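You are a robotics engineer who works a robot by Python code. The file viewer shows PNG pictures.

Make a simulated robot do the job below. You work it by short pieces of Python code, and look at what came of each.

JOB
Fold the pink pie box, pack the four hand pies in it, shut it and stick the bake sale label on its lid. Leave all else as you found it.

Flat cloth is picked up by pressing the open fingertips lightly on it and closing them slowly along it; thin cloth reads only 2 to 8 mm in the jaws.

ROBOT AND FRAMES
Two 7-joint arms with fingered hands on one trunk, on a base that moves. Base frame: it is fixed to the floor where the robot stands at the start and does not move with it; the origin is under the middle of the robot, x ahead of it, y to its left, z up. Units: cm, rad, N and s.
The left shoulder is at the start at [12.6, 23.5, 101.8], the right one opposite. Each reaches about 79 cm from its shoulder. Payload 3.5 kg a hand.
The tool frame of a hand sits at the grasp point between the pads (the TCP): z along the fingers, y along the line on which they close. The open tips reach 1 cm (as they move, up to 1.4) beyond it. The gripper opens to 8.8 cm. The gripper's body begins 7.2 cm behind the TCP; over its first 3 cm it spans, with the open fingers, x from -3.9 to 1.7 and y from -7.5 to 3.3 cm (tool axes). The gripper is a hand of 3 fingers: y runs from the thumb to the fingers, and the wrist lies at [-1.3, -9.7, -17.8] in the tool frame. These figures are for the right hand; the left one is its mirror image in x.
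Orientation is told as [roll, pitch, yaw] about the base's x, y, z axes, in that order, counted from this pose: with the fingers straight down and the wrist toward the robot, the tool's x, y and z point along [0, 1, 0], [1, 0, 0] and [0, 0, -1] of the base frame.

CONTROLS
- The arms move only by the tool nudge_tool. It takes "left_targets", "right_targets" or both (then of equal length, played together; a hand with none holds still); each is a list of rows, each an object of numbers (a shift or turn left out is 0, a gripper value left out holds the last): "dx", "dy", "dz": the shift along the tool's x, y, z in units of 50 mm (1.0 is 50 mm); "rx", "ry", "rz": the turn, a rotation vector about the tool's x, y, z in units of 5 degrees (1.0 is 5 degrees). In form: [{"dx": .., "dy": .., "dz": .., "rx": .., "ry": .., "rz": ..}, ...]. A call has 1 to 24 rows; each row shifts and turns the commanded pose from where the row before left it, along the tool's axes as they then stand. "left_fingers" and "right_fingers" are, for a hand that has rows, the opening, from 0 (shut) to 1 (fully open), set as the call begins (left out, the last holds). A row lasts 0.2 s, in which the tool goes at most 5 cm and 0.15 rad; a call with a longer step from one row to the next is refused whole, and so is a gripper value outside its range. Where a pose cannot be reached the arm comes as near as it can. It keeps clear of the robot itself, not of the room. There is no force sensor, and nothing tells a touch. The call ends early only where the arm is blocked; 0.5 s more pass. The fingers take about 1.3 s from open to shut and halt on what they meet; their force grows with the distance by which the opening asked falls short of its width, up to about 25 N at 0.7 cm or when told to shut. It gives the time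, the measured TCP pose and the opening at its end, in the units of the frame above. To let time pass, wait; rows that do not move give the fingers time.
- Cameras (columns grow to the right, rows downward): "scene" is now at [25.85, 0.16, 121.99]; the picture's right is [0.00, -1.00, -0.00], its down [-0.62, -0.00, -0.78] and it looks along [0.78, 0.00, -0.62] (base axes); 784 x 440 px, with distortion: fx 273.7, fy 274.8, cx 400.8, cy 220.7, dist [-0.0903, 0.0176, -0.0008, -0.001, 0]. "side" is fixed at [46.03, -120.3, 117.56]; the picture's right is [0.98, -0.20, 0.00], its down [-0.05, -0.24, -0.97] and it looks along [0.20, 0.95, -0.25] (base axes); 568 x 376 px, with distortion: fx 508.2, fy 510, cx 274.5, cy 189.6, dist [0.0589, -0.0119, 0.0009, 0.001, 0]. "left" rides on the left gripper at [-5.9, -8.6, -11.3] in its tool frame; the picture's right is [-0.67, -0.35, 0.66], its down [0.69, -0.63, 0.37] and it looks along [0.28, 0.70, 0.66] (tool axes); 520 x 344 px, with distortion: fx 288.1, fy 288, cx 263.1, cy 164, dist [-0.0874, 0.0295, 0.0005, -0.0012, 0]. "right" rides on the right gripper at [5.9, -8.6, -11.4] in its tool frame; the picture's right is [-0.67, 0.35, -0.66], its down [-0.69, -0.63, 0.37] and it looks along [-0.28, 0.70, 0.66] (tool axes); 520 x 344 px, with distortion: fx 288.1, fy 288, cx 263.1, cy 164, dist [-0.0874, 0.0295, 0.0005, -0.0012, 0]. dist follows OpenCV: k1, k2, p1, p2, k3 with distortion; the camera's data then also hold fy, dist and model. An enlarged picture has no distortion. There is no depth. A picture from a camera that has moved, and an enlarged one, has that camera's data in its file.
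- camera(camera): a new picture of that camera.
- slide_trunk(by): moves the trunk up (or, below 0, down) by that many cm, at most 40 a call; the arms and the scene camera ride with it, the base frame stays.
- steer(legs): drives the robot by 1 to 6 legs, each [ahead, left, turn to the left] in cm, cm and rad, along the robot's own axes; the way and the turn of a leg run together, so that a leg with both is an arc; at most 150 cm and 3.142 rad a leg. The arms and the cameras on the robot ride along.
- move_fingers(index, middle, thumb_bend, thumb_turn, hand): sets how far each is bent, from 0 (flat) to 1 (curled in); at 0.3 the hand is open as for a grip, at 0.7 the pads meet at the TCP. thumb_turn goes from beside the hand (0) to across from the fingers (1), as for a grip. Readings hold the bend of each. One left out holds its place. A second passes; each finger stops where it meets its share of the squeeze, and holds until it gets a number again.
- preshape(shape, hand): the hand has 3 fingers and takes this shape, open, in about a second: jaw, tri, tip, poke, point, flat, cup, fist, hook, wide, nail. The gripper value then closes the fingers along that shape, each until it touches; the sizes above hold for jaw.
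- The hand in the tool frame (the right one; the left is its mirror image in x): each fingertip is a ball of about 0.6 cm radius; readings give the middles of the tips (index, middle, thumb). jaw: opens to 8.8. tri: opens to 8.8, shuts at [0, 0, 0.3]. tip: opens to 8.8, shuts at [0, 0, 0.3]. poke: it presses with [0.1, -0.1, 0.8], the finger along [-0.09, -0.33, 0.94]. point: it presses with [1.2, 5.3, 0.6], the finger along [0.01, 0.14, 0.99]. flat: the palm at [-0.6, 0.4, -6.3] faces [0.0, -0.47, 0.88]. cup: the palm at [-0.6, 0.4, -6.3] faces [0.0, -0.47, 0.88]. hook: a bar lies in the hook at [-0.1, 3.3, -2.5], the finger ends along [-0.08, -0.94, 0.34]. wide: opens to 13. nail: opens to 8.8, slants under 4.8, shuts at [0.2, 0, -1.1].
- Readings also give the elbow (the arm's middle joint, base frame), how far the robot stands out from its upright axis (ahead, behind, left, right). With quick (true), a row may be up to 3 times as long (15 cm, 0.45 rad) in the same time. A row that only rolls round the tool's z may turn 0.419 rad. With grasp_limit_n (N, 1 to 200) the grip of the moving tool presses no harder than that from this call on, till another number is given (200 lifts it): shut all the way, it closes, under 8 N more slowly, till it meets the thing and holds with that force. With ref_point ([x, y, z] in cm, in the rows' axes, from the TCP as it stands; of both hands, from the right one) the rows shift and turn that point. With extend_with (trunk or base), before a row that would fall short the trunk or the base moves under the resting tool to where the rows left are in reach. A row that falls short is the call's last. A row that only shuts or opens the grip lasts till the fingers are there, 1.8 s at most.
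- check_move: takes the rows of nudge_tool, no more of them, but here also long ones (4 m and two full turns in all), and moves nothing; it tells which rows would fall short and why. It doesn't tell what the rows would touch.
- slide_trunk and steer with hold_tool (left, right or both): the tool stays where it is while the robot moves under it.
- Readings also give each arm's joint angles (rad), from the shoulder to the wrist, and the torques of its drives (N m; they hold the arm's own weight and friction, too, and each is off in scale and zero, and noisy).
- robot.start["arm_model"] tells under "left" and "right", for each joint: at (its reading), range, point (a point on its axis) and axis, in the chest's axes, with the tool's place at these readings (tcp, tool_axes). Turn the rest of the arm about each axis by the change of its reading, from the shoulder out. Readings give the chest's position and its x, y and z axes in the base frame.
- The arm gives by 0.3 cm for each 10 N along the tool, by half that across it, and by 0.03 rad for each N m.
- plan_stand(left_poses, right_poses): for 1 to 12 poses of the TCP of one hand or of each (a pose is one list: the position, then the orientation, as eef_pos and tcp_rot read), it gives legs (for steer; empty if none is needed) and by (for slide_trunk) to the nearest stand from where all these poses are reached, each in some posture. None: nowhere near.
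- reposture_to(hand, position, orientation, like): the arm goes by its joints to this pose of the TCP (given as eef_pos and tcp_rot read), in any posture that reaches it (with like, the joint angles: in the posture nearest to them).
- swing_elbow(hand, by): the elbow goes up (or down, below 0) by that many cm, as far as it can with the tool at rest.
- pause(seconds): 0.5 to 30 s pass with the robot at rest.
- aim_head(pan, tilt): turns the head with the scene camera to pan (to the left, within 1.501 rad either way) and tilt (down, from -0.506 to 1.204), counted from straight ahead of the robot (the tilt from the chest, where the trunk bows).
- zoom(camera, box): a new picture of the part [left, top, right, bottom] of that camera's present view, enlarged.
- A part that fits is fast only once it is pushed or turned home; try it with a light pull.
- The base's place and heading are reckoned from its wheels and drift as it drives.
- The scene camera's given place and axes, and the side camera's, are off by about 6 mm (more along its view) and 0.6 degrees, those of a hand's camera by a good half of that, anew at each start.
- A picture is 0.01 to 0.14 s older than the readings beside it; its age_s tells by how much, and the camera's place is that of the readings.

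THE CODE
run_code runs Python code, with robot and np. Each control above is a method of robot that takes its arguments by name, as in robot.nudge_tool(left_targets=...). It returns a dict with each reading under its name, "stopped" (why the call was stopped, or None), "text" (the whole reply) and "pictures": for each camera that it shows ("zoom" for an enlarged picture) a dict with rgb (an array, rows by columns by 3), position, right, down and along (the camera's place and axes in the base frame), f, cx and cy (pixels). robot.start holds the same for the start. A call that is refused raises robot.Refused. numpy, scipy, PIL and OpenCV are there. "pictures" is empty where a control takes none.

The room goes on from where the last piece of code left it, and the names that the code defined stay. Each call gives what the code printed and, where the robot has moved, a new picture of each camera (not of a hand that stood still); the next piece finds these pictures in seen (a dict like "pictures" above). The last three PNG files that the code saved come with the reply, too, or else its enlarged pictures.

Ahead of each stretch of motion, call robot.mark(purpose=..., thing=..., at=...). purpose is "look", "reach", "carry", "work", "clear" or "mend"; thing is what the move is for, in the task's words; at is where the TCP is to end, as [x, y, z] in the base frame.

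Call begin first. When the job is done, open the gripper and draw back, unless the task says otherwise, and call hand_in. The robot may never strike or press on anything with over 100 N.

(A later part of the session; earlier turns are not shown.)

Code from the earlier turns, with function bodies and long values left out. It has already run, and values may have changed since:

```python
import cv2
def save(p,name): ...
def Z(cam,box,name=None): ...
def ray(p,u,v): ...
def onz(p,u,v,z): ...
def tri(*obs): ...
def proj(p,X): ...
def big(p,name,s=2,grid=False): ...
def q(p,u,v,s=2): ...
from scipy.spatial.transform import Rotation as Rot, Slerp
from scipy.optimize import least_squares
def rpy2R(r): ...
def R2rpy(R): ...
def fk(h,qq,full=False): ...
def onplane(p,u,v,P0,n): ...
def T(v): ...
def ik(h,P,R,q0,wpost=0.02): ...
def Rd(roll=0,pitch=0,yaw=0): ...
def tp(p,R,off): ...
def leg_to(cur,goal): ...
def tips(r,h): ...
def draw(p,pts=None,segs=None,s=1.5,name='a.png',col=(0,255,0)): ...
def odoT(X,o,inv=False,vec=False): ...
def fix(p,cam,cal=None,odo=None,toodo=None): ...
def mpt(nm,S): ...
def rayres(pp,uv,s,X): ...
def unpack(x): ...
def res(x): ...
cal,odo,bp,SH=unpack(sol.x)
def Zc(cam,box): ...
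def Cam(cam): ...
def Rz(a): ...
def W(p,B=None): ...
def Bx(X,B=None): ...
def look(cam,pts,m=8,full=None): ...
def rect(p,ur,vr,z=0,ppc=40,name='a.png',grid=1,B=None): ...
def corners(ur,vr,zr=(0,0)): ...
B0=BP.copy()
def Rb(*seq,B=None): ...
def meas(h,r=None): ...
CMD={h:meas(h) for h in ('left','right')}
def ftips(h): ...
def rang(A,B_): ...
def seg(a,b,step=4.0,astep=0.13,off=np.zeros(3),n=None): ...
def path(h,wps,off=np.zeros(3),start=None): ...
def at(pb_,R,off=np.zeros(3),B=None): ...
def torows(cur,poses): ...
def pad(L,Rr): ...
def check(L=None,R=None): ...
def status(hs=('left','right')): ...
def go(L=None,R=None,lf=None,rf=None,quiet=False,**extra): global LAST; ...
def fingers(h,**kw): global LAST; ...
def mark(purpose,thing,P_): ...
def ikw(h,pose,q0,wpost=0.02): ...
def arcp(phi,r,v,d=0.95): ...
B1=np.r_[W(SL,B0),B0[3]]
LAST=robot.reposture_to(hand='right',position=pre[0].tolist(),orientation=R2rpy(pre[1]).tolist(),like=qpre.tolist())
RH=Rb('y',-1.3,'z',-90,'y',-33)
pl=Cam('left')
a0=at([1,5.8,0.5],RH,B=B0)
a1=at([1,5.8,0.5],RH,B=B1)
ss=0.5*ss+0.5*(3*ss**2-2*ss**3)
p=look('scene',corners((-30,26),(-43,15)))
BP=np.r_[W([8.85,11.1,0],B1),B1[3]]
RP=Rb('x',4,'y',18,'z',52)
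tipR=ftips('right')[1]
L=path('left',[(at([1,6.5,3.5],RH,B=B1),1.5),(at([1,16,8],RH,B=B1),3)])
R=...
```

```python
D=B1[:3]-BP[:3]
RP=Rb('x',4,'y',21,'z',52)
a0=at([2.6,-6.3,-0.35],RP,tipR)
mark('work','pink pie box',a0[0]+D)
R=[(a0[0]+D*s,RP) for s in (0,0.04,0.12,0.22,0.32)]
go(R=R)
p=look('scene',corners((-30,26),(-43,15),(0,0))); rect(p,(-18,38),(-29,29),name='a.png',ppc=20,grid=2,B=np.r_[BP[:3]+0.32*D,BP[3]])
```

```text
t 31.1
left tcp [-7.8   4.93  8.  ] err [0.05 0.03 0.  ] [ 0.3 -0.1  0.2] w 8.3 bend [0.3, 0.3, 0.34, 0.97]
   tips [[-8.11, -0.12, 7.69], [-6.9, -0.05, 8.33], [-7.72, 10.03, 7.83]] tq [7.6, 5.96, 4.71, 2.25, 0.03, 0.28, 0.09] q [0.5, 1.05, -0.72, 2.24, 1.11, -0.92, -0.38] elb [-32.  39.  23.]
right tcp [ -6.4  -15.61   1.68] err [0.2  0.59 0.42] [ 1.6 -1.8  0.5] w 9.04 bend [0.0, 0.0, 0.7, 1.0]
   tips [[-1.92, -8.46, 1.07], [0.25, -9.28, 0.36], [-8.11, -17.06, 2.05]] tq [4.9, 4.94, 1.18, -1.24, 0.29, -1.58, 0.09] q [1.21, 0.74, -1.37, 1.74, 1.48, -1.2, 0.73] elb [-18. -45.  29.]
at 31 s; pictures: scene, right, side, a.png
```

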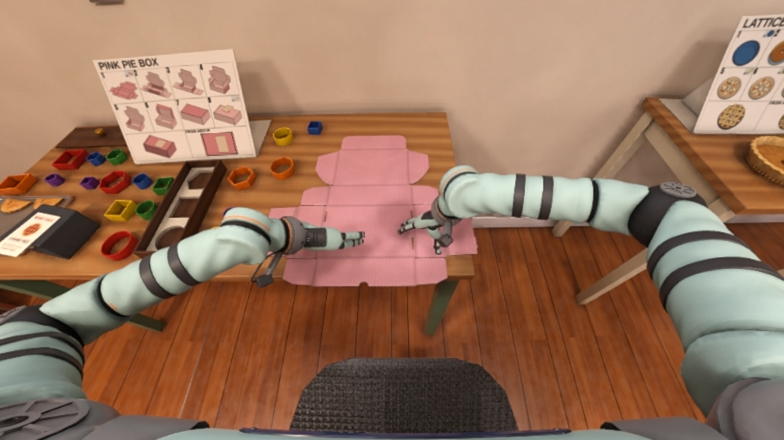

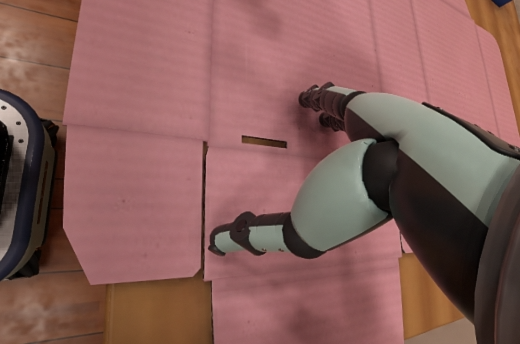

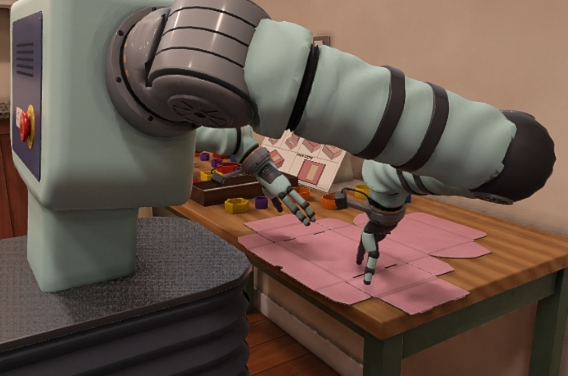

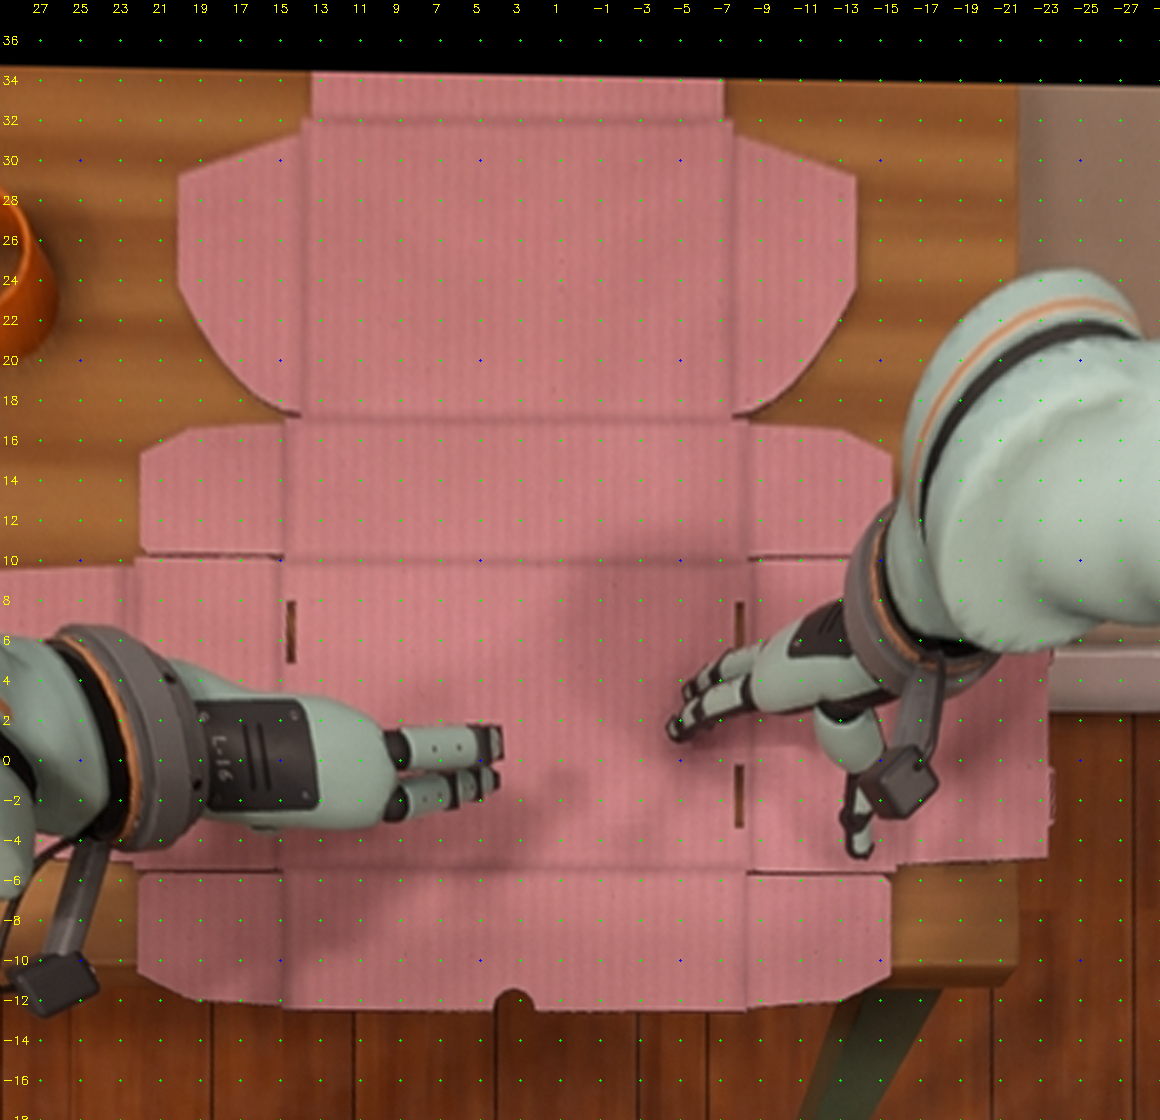

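```python
BP=np.r_[W([2.3,3.15,0],np.r_[BP[:3]+0.32*D,BP[3]]),BP[3]]; print(Bx(BP[:3],B0))
# box model (points on the inner face); angles in degrees
def hinge(p0,ax,a):
    R=Rot.from_rotvec(np.array(ax,float)*np.radians(a)).as_matrix(); M=np.eye(4); M[:3,:3]=R; M[:3,3]=np.array(p0)-R@np.array(p0,float); return M
HZ=-0.15
ANG={k:0. for k in 'F B lid tuck eFL eFR eBL eBR dL dR oL oR sL sR iL iR'.split()}
def panels(A=None):
    A=ANG if A is None else A; out={}
    def put(n,M,pl): out[n]=np.array([(M@np.r_[p[0],p[1],0,1])[:3] for p in pl+[pl[0]]])
    I=np.eye(4); put('base',I,[(-7.62,-11.82),(-7.62,11.82),(7.62,11.82),(7.62,-11.82)])
    MF=hinge([-7.62,0,HZ],[0,1,0],A['F']); MB=hinge([7.62,0,HZ],[0,-1,0],A['B'])
    put('F',MF,[(-7.62,-11.5),(-14.75,-11.5),(-14.75,-1.1),(-13.7,0),(-14.75,1.1),(-14.75,11.5),(-7.62,11.5)])
    put('B',MB,[(7.62,-11.5),(14.72,-11.5),(14.72,11.5),(7.62,11.5)])
    ML=MB@hinge([14.72,0,HZ],[0,-1,0],A['lid']); put('lid',ML,[(14.72,-10.72),(29.6,-10.72),(29.6,10.72),(14.72,10.72)])
    put('tuck',ML@hinge([29.6,0,HZ],[0,-1,0],A['tuck']),[(29.6,-10.25),(33.8,-10.25),(35.4,-9.6),(36.1,-8),(36.1,8),(35.4,9.6),(33.8,10.25),(29.6,10.25)])
    for sd,g in (('L',1),('R',-1)):
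        for w,M,s in (('F',MF,-1),('B',MB,1)):
            put('e'+w+sd,M@hinge([0,g*11.5,HZ],[g,0,0],A['e'+w+sd]),[(s*u,g*v) for u,v in [(7.95,11.5),(7.95,18.35),(8.3,18.7),(12.97,18.7),(14.25,16.2),(14.55,11.5)]])
        put('d'+sd,ML@hinge([0,g*10.72,HZ],[g,0,0],A['d'+sd]),[(u,g*v) for u,v in [(14.95,10.72),(15.3,12.2),(16.3,13.6),(18.3,15.2),(21.3,16.9),(26.8,16.9),(28.9,10.72)]])
        Mo=hinge([0,g*11.82,HZ],[g,0,0],A['o'+sd]); put('o'+sd,Mo,[(u,g*v) for u,v in [(-7.8,11.82),(-7.8,18.95),(7.8,18.95),(7.8,11.82)]])
        Ms=Mo@hinge([0,g*18.95,HZ],[g,0,0],A['s'+sd]); put('s'+sd,Ms,[(u,g*v) for u,v in [(-7.35,18.95),(-7.35,19.62),(7.35,19.62),(7.35,18.95)]])
        put('i'+sd,Ms@hinge([0,g*19.62,HZ],[g,0,0],A['i'+sd]),[(u,g*v) for u,v in [(-7.35,19.62),(-7.08,26.5),(-5.5,26.5),(-5.3,26.82),(-2.7,26.82),(-2.5,26.5),(2.5,26.5),(2.7,26.82),(5.3,26.82),(5.5,26.5),(7.08,26.5),(7.35,19.62)]])
        for s in (1,-1): put('slot%s%d'%(sd,s),I,[(s*u,g*v) for u,v in [(2.47,10.93),(2.47,11.38),(5.62,11.38),(5.62,10.93)]])
    return out
def over(p,name,s=1.5,only=None,A=None,pts=None):
    pn=panels(A); draw(p,pts,[W(v) for k,v in pn.items() if only is None or k in only],s=s,name=name)
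tipR=np.array([-0.87,8.83,-1.57])
RHF=Rb('z',-90); RF0=Rb('y',-30,'z',70)
mark('reach','pink pie box',at([-13.7,-4,-2],RF0,tipR)[0])
L=path('left',[(at([-3,5,7],RHF),3),(at([-1,5,3],RHF),2)])
R=path('right',[(at([0,-9.5,4],RP,tipR),2.5),(at([-12,-7,8],Rb('y',-10,'z',63),tipR),4),(at([-16.4,-6,3],RF0,tipR),3)],off=tipR)
L=[CMD['left']]*2+L
check(L,R+path('right',[(at([-16.4,-5,-2],RF0,tipR),3),(at([-13.7,-4,-2],RF0,tipR),3)],off=tipR,start=R[-1]))
```

```text
[-3.882 -3.602  0.   ]
check n=13: every row is in reach
left fingertips at the last pose, as now bent (base frame): [[77.4, -27.8, 81.0], [78.7, -27.3, 80.9], [74.1, -18.2, 81.2]]
right fingertips at the last pose, as now bent (base frame): [[65.5, -36.9, 76.2], [67.8, -35.9, 76.4], [66.4, -44.5, 68.9]]
at 31 s; pictures: scene, side
```

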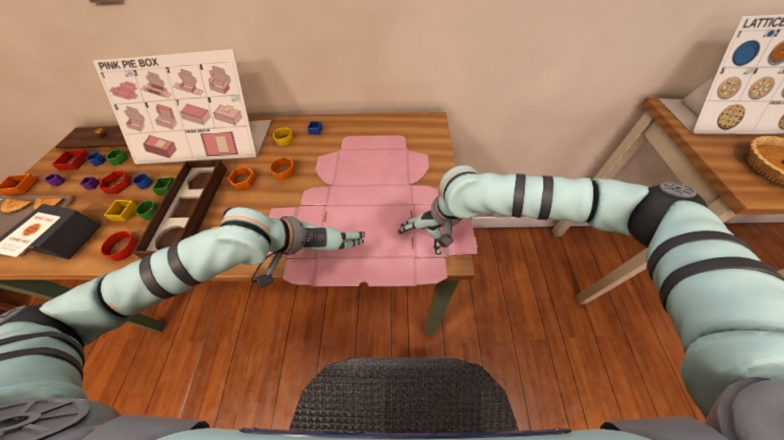

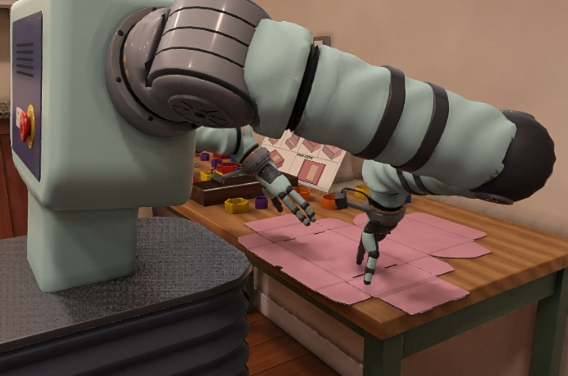

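```python
from scipy.spatial import cKDTree
from matplotlib.path import Path as MPath
```

```text
Traceback (most recent call last):
  File "code25", line 3, in <module>
    from matplotlib.path import Path as MPath
ModuleNotFoundError: No module named 'matplotlib'
at 31 s; pictures: none, as the robot has not moved
```

```python
from scipy.spatial import cKDTree
def caps(a,b,ra,rb,nm,n=5): return [(np.array(a,float)+(np.array(b,float)-a)*t,ra+(rb-ra)*t,nm) for t in np.linspace(0,1,n)]
def knee(a,b,l1,l2,sg):
    a=np.array(a,float);b=np.array(b,float); d=np.linalg.norm(b-a); e=(b-a)/d
    x=min(l1,(d*d+l1*l1-l2*l2)/(2*d)); hh=np.sqrt(max(0,l1*l1-x*x)); nrm=np.array([0,e[2],-e[1]]); nrm/=np.linalg.norm(nrm)
    return a+e*x+sg*hh*nrm
def handS(h,tp_=None):
    m=np.array([1 if h=='right' else -1,1,1.]); t=(ftips(h) if tp_ is None else np.array(tp_,float))*m
    S=[(np.array([-1.26,-9.69,-17.78]),5.0,'wrist'),(np.array([-1.26,-6.9,-14.1]),3.7,'wrist'),(np.array([5.9,-8.6,-11.9]),2.2,'cam')]
    S+=caps([2,-6,-12],[5.5,-8.5,-12.5],.7,.7,'cam',3)
    for a in np.linspace(0,2*np.pi,12,endpoint=False): S.append((np.array([-1.26,-4.8,-11.3])+2.9*(np.cos(a)*np.array([1,0,0])+np.sin(a)*np.array([0,.8,-.6])),1.0,'flange'))
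    S+=caps([-2,-3.8,-9.9],[-1.5,2.7,-7],1.5,.9,'palm')+caps([0,-3.8,-9.9],[1,2.2,-6.4],1.5,.9,'palm')
    for nm,mcp,tip,l1,l2 in (('index',[1,2.2,-6.4],t[0],3.6,4.1),('middle',[-1.5,2.7,-7],t[1],4.15,4.05)):
        k=knee(mcp,tip,l1,l2,1); S+=caps(mcp,k,.7,.7,nm)+caps(k,tip,.7,.57,nm,6)
    k=knee([0,-2.35,-7.7],t[2],3.4,4.9,-1); S+=caps([0,-2.35,-7.7],k,1.3,1.0,'thumb')+caps(k,t[2],.85,.7,'thumb',6)
    return np.array([s[0]*m for s in S]),np.array([s[1] for s in S]),[s[2] for s in S]
def panelpts(A=None,dz=0.4):
    P_=[];N=[]
    for k,v in panels(A).items():
        if k.startswith('slot'): continue
        o=v[:-1].mean(0); _,_,vt=np.linalg.svd(v[:-1]-o); xy=((v-o)@vt[:2].T).astype(np.float32)
        g=np.array([(x,y) for x in np.arange(xy[:,0].min(),xy[:,0].max(),dz) for y in np.arange(xy[:,1].min(),xy[:,1].max(),dz) if cv2.pointPolygonTest(xy,(float(x),float(y)),False)>=0])
        ed=np.vstack([np.linspace(xy[i],xy[i+1],int(np.linalg.norm(xy[i+1]-xy[i])/dz)+2) for i in range(len(xy)-1)])
        g=np.vstack([g,ed]); P_.append(o+g@vt[:2]); N+=[k]*len(g)
    return np.vstack(P_),N
def tabled(X):
    b=Bx(X,B0); d=np.stack([-16.7-b[:,0],-28.8-b[:,1],b[:,2]+0.3,-3.5-b[:,2]],1)
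    return np.where((d>0).any(1),np.linalg.norm(np.maximum(d,0),axis=1),d.max(1))
def clear(h,poses,A=None,tp_=None,other=None,otp=None,thr=1.0):
    S,rad,nm=handS(h,tp_); oh='left' if h=='right' else 'right'; So,ro,no=handS(oh,otp)
    if not isinstance(A,list): PP,PN=panelpts(A); tree=cKDTree(W(PP))
    for i,(P_,R) in enumerate(poses):
        if isinstance(A,list): PP,PN=panelpts(A[i]); tree=cKDTree(W(PP))
        X=P_+S@R.T; d,j=tree.query(X); d=d-rad; out={}
        for k in np.argsort(d):
            if d[k]<thr: out.setdefault(nm[k]+'/'+PN[j[k]],round(float(d[k]),2))
        dt=tabled(X)-rad; k=dt.argmin()
        if dt[k]<thr: out[nm[k]+'/table']=round(float(dt[k]),2)
        op=CMD[oh] if other is None else other[min(i,len(other)-1)]
        dd=np.linalg.norm(X[:,None]-(op[0]+So@op[1].T)[None],axis=2)-rad[:,None]-ro[None]; a,b=np.unravel_index(dd.argmin(),dd.shape)
        if dd[a,b]<thr+1.5: out[nm[a]+'/other '+no[b]]=round(float(dd[a,b]),2)
        if out: print(' ',h,i,out)
R2=path('right',[(at([-16.4,-5,-2],RF0,tipR),2.5),(at([-13.7,-4,-2],RF0,tipR),1.4)],off=tipR,start=R[-1])
clear('right',R+R2,other=L); clear('left',L,other=R)
```

```text
right 11 {'middle/F': 0.67}
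  right 14 {'middle/F': 0.58, 'middle/table': 0.79}
  right 15 {'middle/F': 0.15, 'palm/F': 0.29, 'palm/eFR': 0.94, 'middle/table': -0.11}
at 31 s; pictures: none, as the robot has not moved
```

```python
TF=[[0.95,7.59,-1.5],[-0.87,8.83,-1.57],[-0.02,-1.77,0.26]]
RF0=Rb('y',-28,'z',64)
L=[CMD['left']]*2+path('left',[(at([-3,5,7],RHF),3),(at([-1,5,2.5],RHF),2),(at([-1,5,1.2],RHF),1.3),(at([-1,5,0.55],RHF),0.4)])
R=path('right',[(at([0,-9.5,4],RP,tipR),2.5),(at([-12,-7,8],Rb('y',-10,'z',60),tipR),4),(at([-16.4,-6,3],RF0,tipR),3),(at([-16.2,-5,-2],RF0,tipR),2.5)],off=tipR)
R2=path('right',[(at([-13.7,-4,-2],RF0,tipR),1.4)],off=tipR,start=R[-1])
clear('right',R+R2,other=L,tp_=TF); check(L,R+R2)
go(L,R,lf=1.0)
p=look('scene',corners((-20,12),(-29,29),(0,0))); over(p,'a.png',pts=tips(LAST,'right'))
p=Zc('side',[240,200,420,330]); over(p,'b.png',s=2,pts=tips(LAST,'right'))
```

```text
right 11 {'middle/F': 0.99}
  right 14 {'middle/F': 0.42, 'palm/F': 0.98, 'middle/table': 0.31}
check n=15: every row is in reach
left fingertips at the last pose, as now bent (base frame): [[77.4, -27.8, 78.6], [78.7, -27.2, 78.5], [74.1, -18.2, 78.7]]
right fingertips at the last pose, as now bent (base frame): [[65.4, -36.7, 76.2], [67.7, -35.9, 76.4], [65.4, -44.6, 69.2]]
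t 35.0
left tcp [-0.74  4.98  0.93] err [ 0.26 -0.02  0.38] [-0.6 -0.6  0.2] w 8.31 bend [0.3, 0.3, 0.34, 0.97]
   tips [[-1.15, -0.07, 0.81], [0.17, -0.11, 0.64], [-0.79, 10.08, 0.78]] tq [7.06, 5.11, 1.68, 1.06, -0.39, -0.62, 0.03] q [0.86, 0.81, -0.89, 1.5, 1.94, -1.22, -0.66] elb [-22.  32.  24.]
right tcp [-20.18 -10.88  -7.69] err [-0.11  0.08 -0.16] [ 0.1 -0.1  0.2] w 8.73 bend [0.0, 0.0, 0.7, 1.0]
   tips [[-18.34, -4.88, -2.03], [-16.27, -4.87, -2.05], [-21.29, -12.06, -8.82]] tq [3.09, 3.02, 2.6, 4.43, 0.03, 0.44, -0.01] q [0.32, 0.76, -1.18, 1.89, 0.02, -0.16, 0.55] elb [-37. -51.  15.]
at 35 s; pictures: scene, right, left, side, a.png, b.png
```

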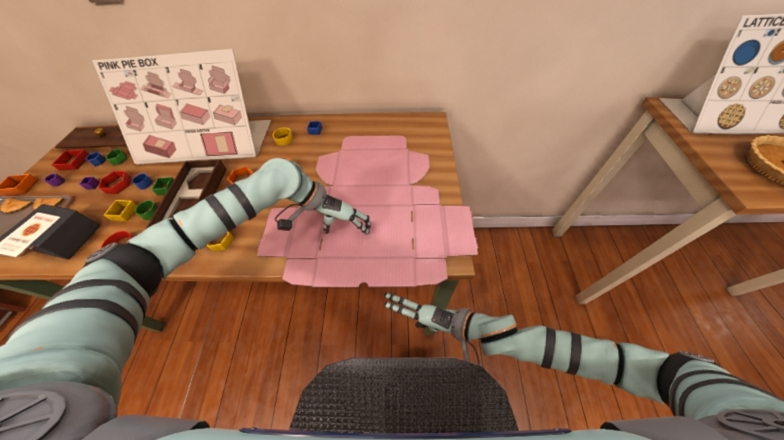

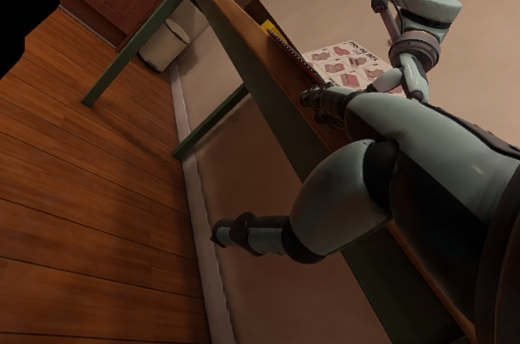

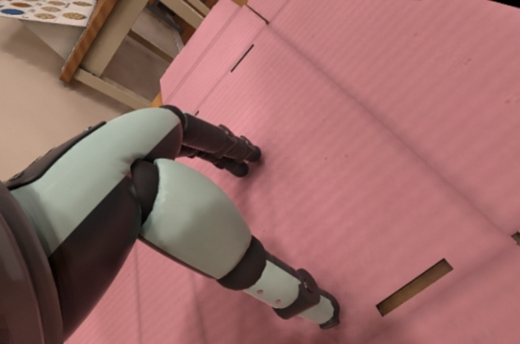

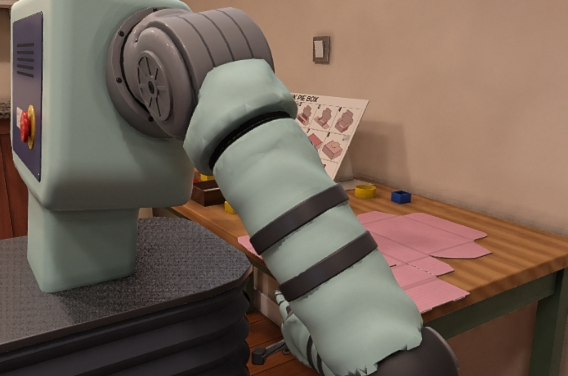

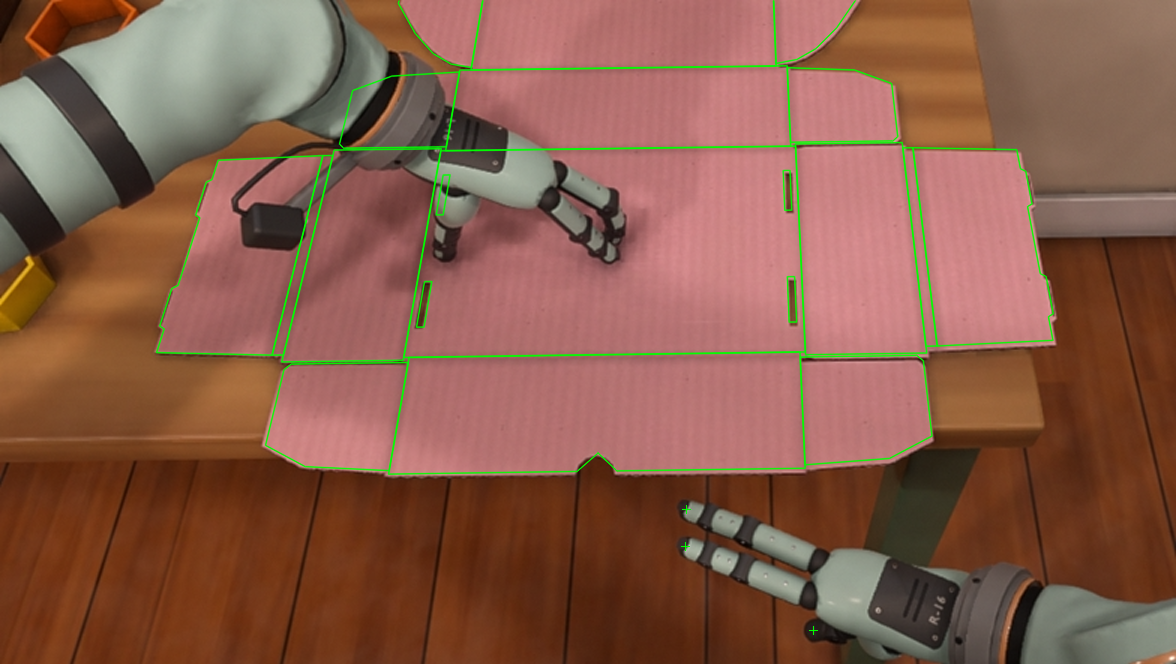

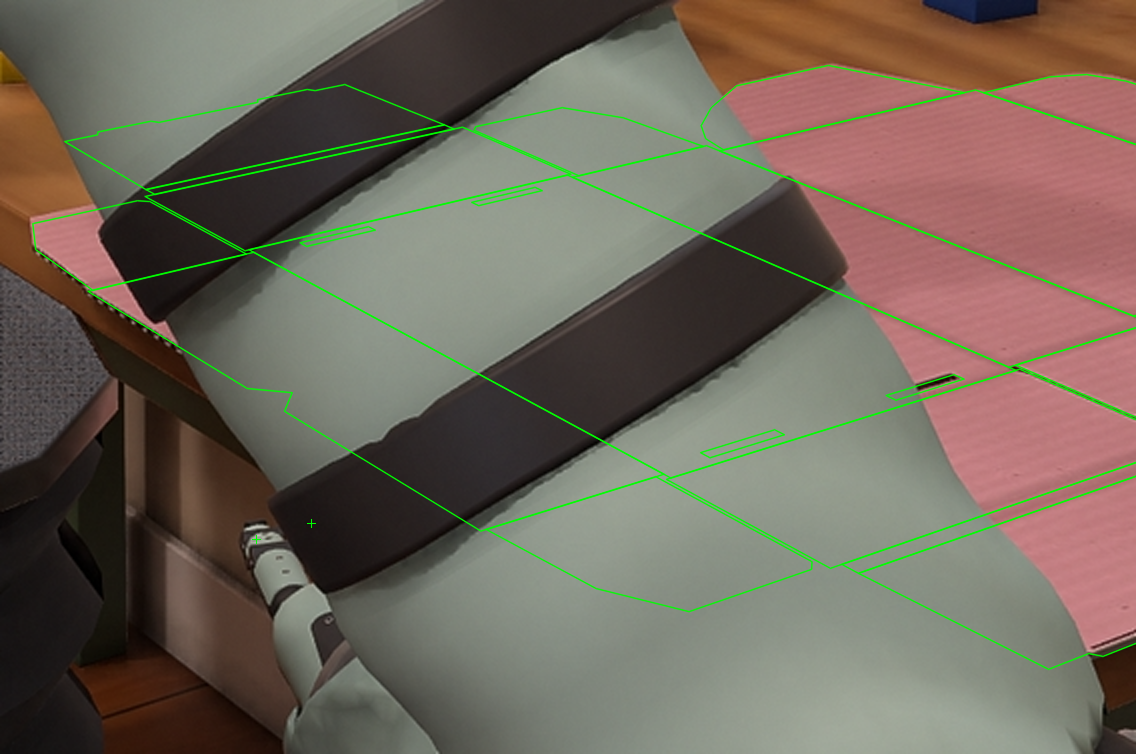

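```python
def fpose(phi,r=5.9,d=0.75):
    f=np.radians(phi); pit=np.interp(phi,[25,90,115],[-28,-6,0])
    return at([-7.62-r*np.cos(f)-d*np.sin(f),-4,HZ+r*np.sin(f)-d*np.cos(f)],Rb('y',pit,'z',64),tipR)
def AA(**k): a=dict(ANG); a.update(k); return a
R=path('right',[(at([-13.7,-4,-2],RF0,tipR),1.3),(at([-13.7,-4,-0.9],RF0,tipR),1.1)],off=tipR)
phis=[10,21,33,45,57,69,81,92,102,112]
Rf=[fpose(f) for f in phis]
clear('right',Rf,A=[AA(F=f) for f in phis],tp_=TF,thr=0.6); check(R=R+Rf)
mark('work','pink pie box front wall',Rf[-1][0])
go(R=R+Rf[:5])
p=look('scene',corners((-20,12),(-29,29),(0,0))); over(p,'a.png',A=AA(F=57),pts=tips(LAST,'right'))
```

```text
right 0 {'middle/F': -0.28, 'middle/table': 0.29}
  right 1 {'middle/F': -0.04}
  right 2 {'middle/F': 0.14}
  right 3 {'middle/F': 0.26}
  right 4 {'middle/F': 0.34}
  right 5 {'middle/F': 0.34}
  right 6 {'middle/F': 0.34}
  right 7 {'middle/F': 0.34}
  right 8 {'middle/F': 0.34}
  right 9 {'middle/F': 0.34}
check n=14: every row is in reach
right fingertips at the last pose, as now bent (base frame): [[72.4, -33.7, 84.3], [74.4, -33.1, 83.8], [72.2, -43.7, 81.7]]
t 37.3
left tcp [-0.69  4.97  0.96] err [ 0.31 -0.03  0.41] [-0.8 -0.6  0.1] w 8.24 bend [0.3, 0.3, 0.36, 0.97]
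   tips [[-1.12, -0.09, 0.86], [0.2, -0.12, 0.7], [-0.65, 9.9, 0.79]] tq [7.06, 4.84, 1.14, 0.62, -0.48, -0.81, 0.08] q [0.85, 0.81, -0.89, 1.5, 1.95, -1.22, -0.66] elb [-22.  32.  23.]
right tcp [-15.83 -10.82   0.01] err [-0.09 -0.03 -0.27] [-0.2 -0.5  0.4] w 8.72 bend [0.0, 0.0, 0.7, 1.0]
   tips [[-13.62, -3.92, 4.38], [-11.74, -3.78, 4.32], [-17.0, -12.17, -0.81]] tq [6.96, 3.02, 4.86, 3.83, -0.25, 0.48, 0.11] q [0.74, 0.87, -1.32, 2.13, 0.44, -0.61, 0.76] elb [-28. -51.  21.]
at 39 s; pictures: scene, right, side, a.png
```

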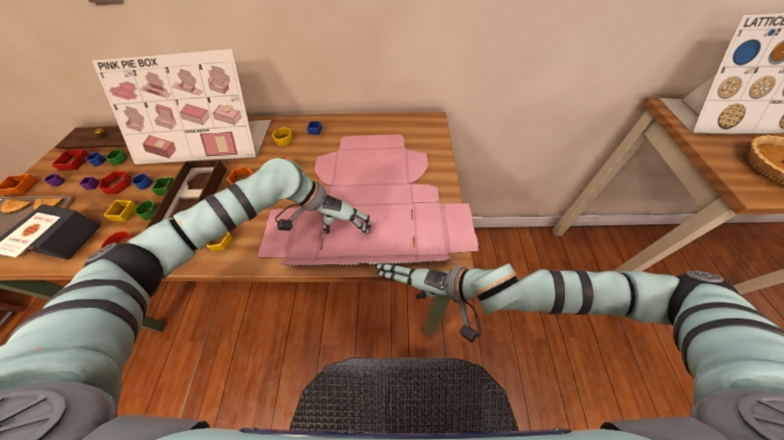

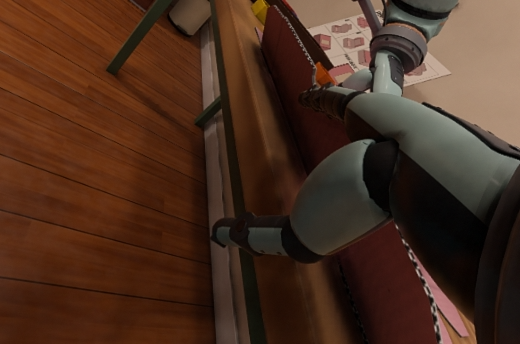

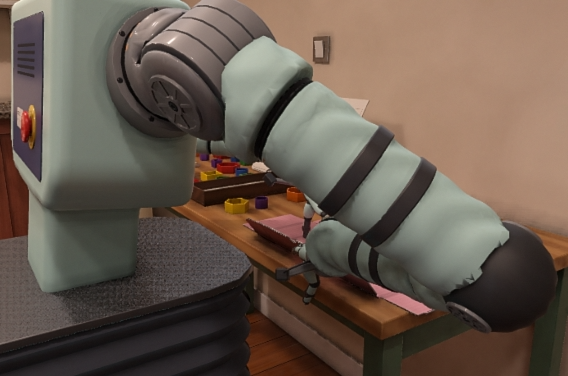

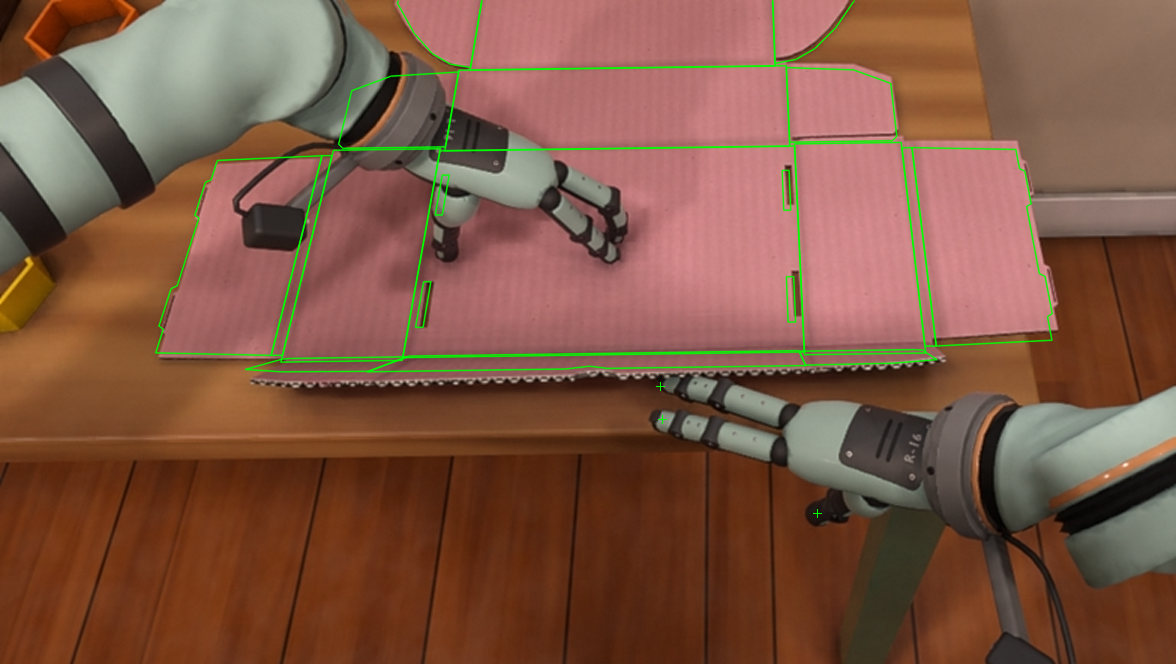

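```python
phis=[69,81,92,102,111,118]
go(R=[fpose(f) for f in phis])
p=look('scene',corners((-16,12),(-29,29),(0,7))); over(p,'a.png',A=AA(F=113),pts=tips(LAST,'right'))
p=Zc('side',[240,190,420,330]); over(p,'b.png',s=2,A=AA(F=113),pts=tips(LAST,'right'))
```

```text
t 42.3
left tcp [-0.75  4.93  0.92] err [ 0.25 -0.07  0.37] [-0.6 -0.5  0.2] w 8.33 bend [0.3, 0.3, 0.34, 0.97]
   tips [[-1.16, -0.12, 0.8], [0.26, -0.07, 0.73], [-0.71, 10.06, 0.8]] tq [7.44, 4.63, 1.72, 0.8, -0.41, -0.67, 0.04] q [0.85, 0.81, -0.89, 1.5, 1.94, -1.22, -0.66] elb [-22.  32.  23.]
right tcp [-10.07 -11.35   4.28] err [0.09 0.2  0.44] [ 1.1 -0.7  0.3] w 9.05 bend [0.0, 0.0, 0.7, 1.0]
   tips [[-7.42, -3.64, 6.52], [-5.41, -3.14, 6.84], [-11.42, -13.16, 3.84]] tq [5.82, 2.04, 2.37, 1.18, 0.42, -0.34, -0.2] q [1.18, 0.85, -1.45, 2.04, 1.03, -0.83, 0.74] elb [-19. -48.  30.]
at 43 s; pictures: scene, right, side, a.png, b.png
```

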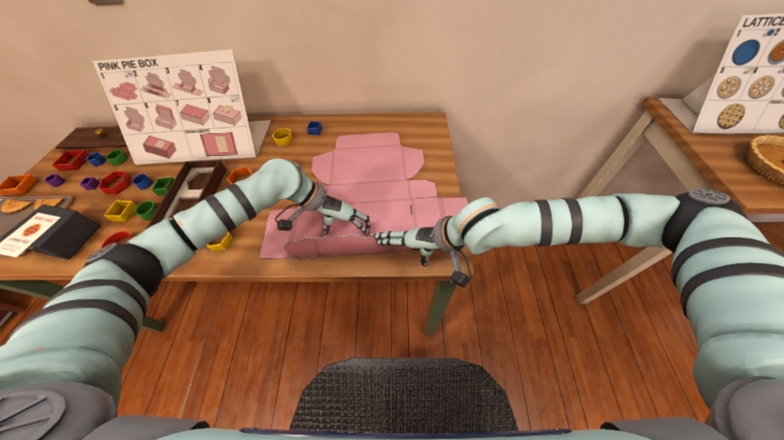

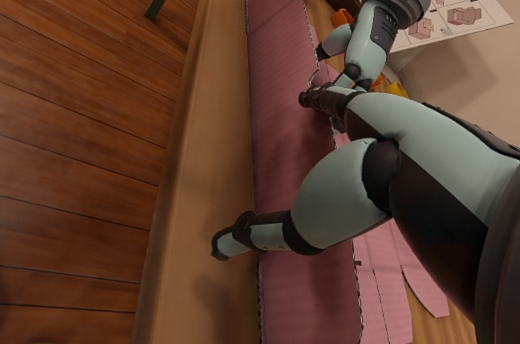

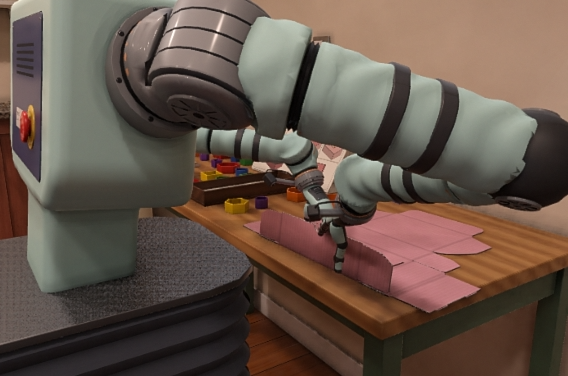

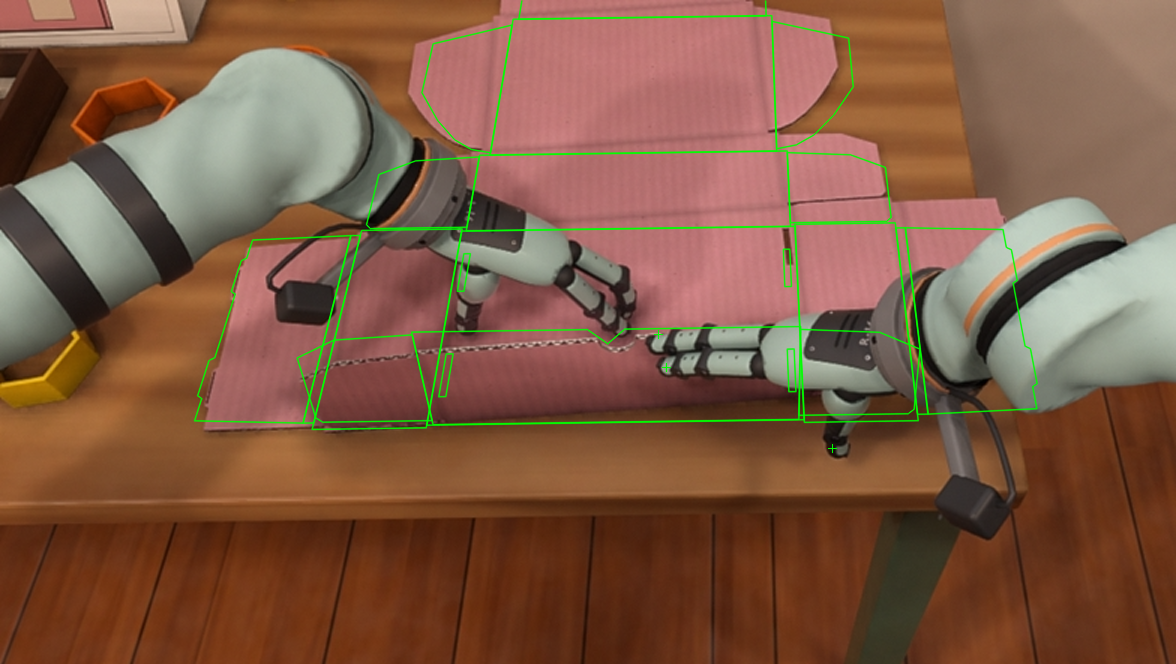

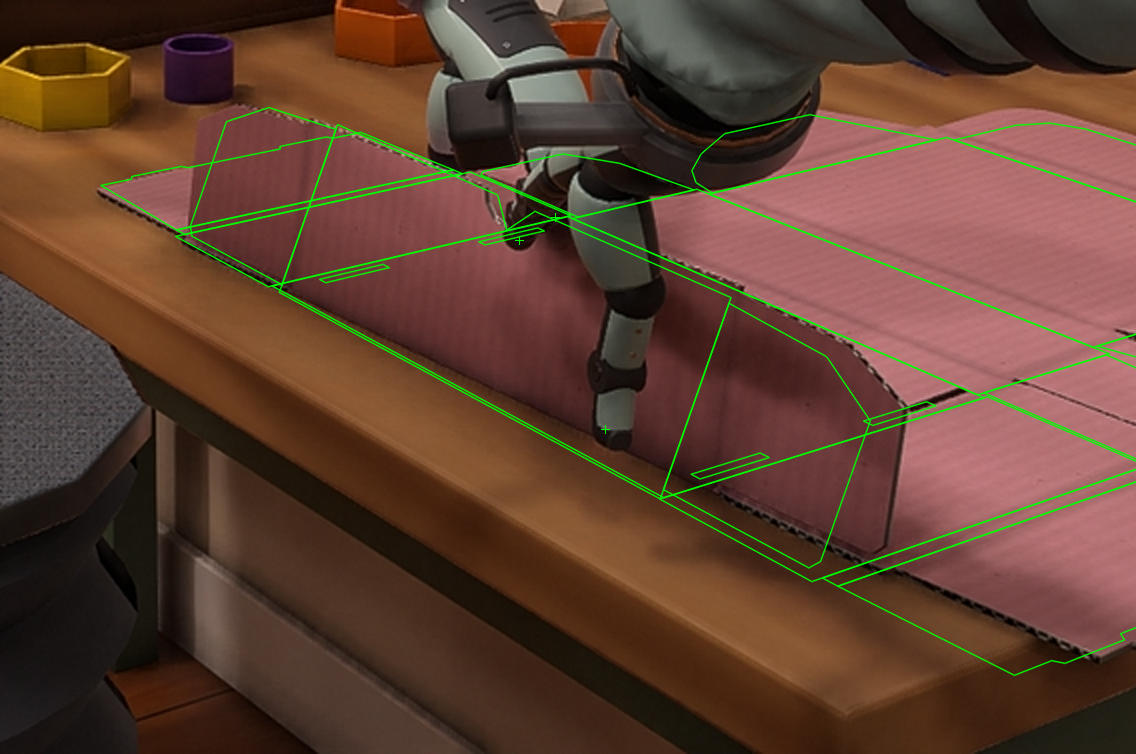

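```python
def pM(A):
    M={'base':np.eye(4)}
    M['F']=hinge([-7.62,0,HZ],[0,1,0],A['F']); M['B']=hinge([7.62,0,HZ],[0,-1,0],A['B'])
    M['lid']=M['B']@hinge([14.72,0,HZ],[0,-1,0],A['lid']); M['tuck']=M['lid']@hinge([29.6,0,HZ],[0,-1,0],A['tuck'])
    for sd,g in (('L',1),('R',-1)):
        for w in 'FB': M['e'+w+sd]=M[w]@hinge([0,g*11.5,HZ],[g,0,0],A['e'+w+sd])
        M['d'+sd]=M['lid']@hinge([0,g*10.72,HZ],[g,0,0],A['d'+sd])
        M['o'+sd]=hinge([0,g*11.82,HZ],[g,0,0],A['o'+sd]); M['s'+sd]=M['o'+sd]@hinge([0,g*18.95,HZ],[g,0,0],A['s'+sd]); M['i'+sd]=M['s'+sd]@hinge([0,g*19.62,HZ],[g,0,0],A['i'+sd])
    return M
def PT(pn,uv,A=None):
    return (pM(ANG if A is None else A)[pn]@np.r_[uv[0],uv[1],uv[2] if len(uv)>2 else 0,1])[:3]
def fit(obs,free,pose=True,commit=True):
    global BP
    def un(x):
        A=dict(ANG); A.update(zip(free,x[3:])); return (BP+[x[0],x[1],0,x[2]] if pose else BP),A
    def f(x):
        B,A=un(x); M=pM(A); out=[]
        for p,s,ls in obs:
            for pn,uv,px in ls: out.append(rayres(p,px,s,W((M[pn]@np.r_[uv[0],uv[1],uv[2] if len(uv)>2 else 0,1])[:3],B)))
        return np.r_[np.concatenate(out),1e-3*x[:3],1e-4*(x[3:]-x0[3:])]
    x0=np.r_[0,0,0,[ANG[k] for k in free]]; s_=least_squares(f,x0); B,A=un(s_.x)
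    n=sum(len(o[2]) for o in obs)
    print('pose in T',Bx(B[:3],B0).round(2),'rot',round(np.degrees(B[3]-B0[3]),1),{k:round(float(A[k]),1) for k in free},'res',np.linalg.norm(s_.fun[:3*n].reshape(-1,3),axis=1).round(2))
    if commit: BP=B; ANG.update(A)
ps_=look('scene',corners((-16,12),(-29,29),(0,7)))
ANG['F']=100
fit([(p,2,[('F',(-14.75,-11.5,-.15),(743,287)),('eFR',(-12.97,-18.7,-.15),(905,405)),('eFR',(-8.3,-18.7,-.15),(886,545)),('eFL',(-12.97,18.7,-.3),(197,119)),('eFL',(-8.3,18.7,-.3),(188,228)),('iL',(-7.08,26.5),(97,191)),('base',(7.85,-11.55),(1013,380)),('base',(5.62,-11.15),(963,390))]),
(ps_,1.5,[('iL',(-7.08,26.5),(205,428)),('iR',(7.08,-26.5),(996,199)),('dR',(26.8,-16.9),(829,18)),('dL',(26.8,16.9),(415,43)),('base',(7.85,-11.55),(791,203))])],['F','eFR','eFL'])
status()
pr=Cam('right'); over(pr,'a.png',s=2.4,only=['F','eFR','oR','base'],pts=tips(LAST,'right'))
pl=Cam('left'); over(pl,'b.png',s=2.4,only=['F','eFR','oR','base'],pts=tips(LAST,'right'))
p2=Zc('side',[335,240,415,305]); big(p2,'c.png')
```

```text
pose in T [-2.75 -3.91  0.  ] rot 3.6 {'F': 97.1, 'eFR': 1.1, 'eFL': -1.0} res [0.06 0.14 0.17 0.15 0.12 0.11 0.03 0.08 0.03 0.15 0.15 0.09 0.3 ]
left tcp [-1.54  5.35  0.92] err [ 0.25 -0.08  0.37] [-0.6 -0.4  0.2] w 8.33 bend [0.3, 0.3, 0.34, 0.97]
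   tips [[-2.27, 0.33, 0.8], [-0.85, 0.3, 0.73], [-1.19, 10.47, 0.8]] tq [7.44, 4.63, 1.72, 0.8, -0.41, -0.67, 0.04] q [0.85, 0.81, -0.89, 1.5, 1.94, -1.22, -0.66] elb [-21.  34.  23.]
right tcp [-11.87 -10.32   4.28] err [0.11 0.2  0.44] [ 1.1 -0.7  0.3] w 9.05 bend [0.0, 0.0, 0.7, 1.0]
   tips [[-8.74, -2.79, 6.52], [-6.71, -2.41, 6.84], [-13.33, -12.04, 3.84]] tq [5.82, 2.04, 2.37, 1.18, 0.42, -0.34, -0.2] q [1.18, 0.85, -1.45, 2.04, 1.03, -0.83, 0.74] elb [-23. -47.  30.]
at 43 s; pictures: a.png, b.png, c.png
```

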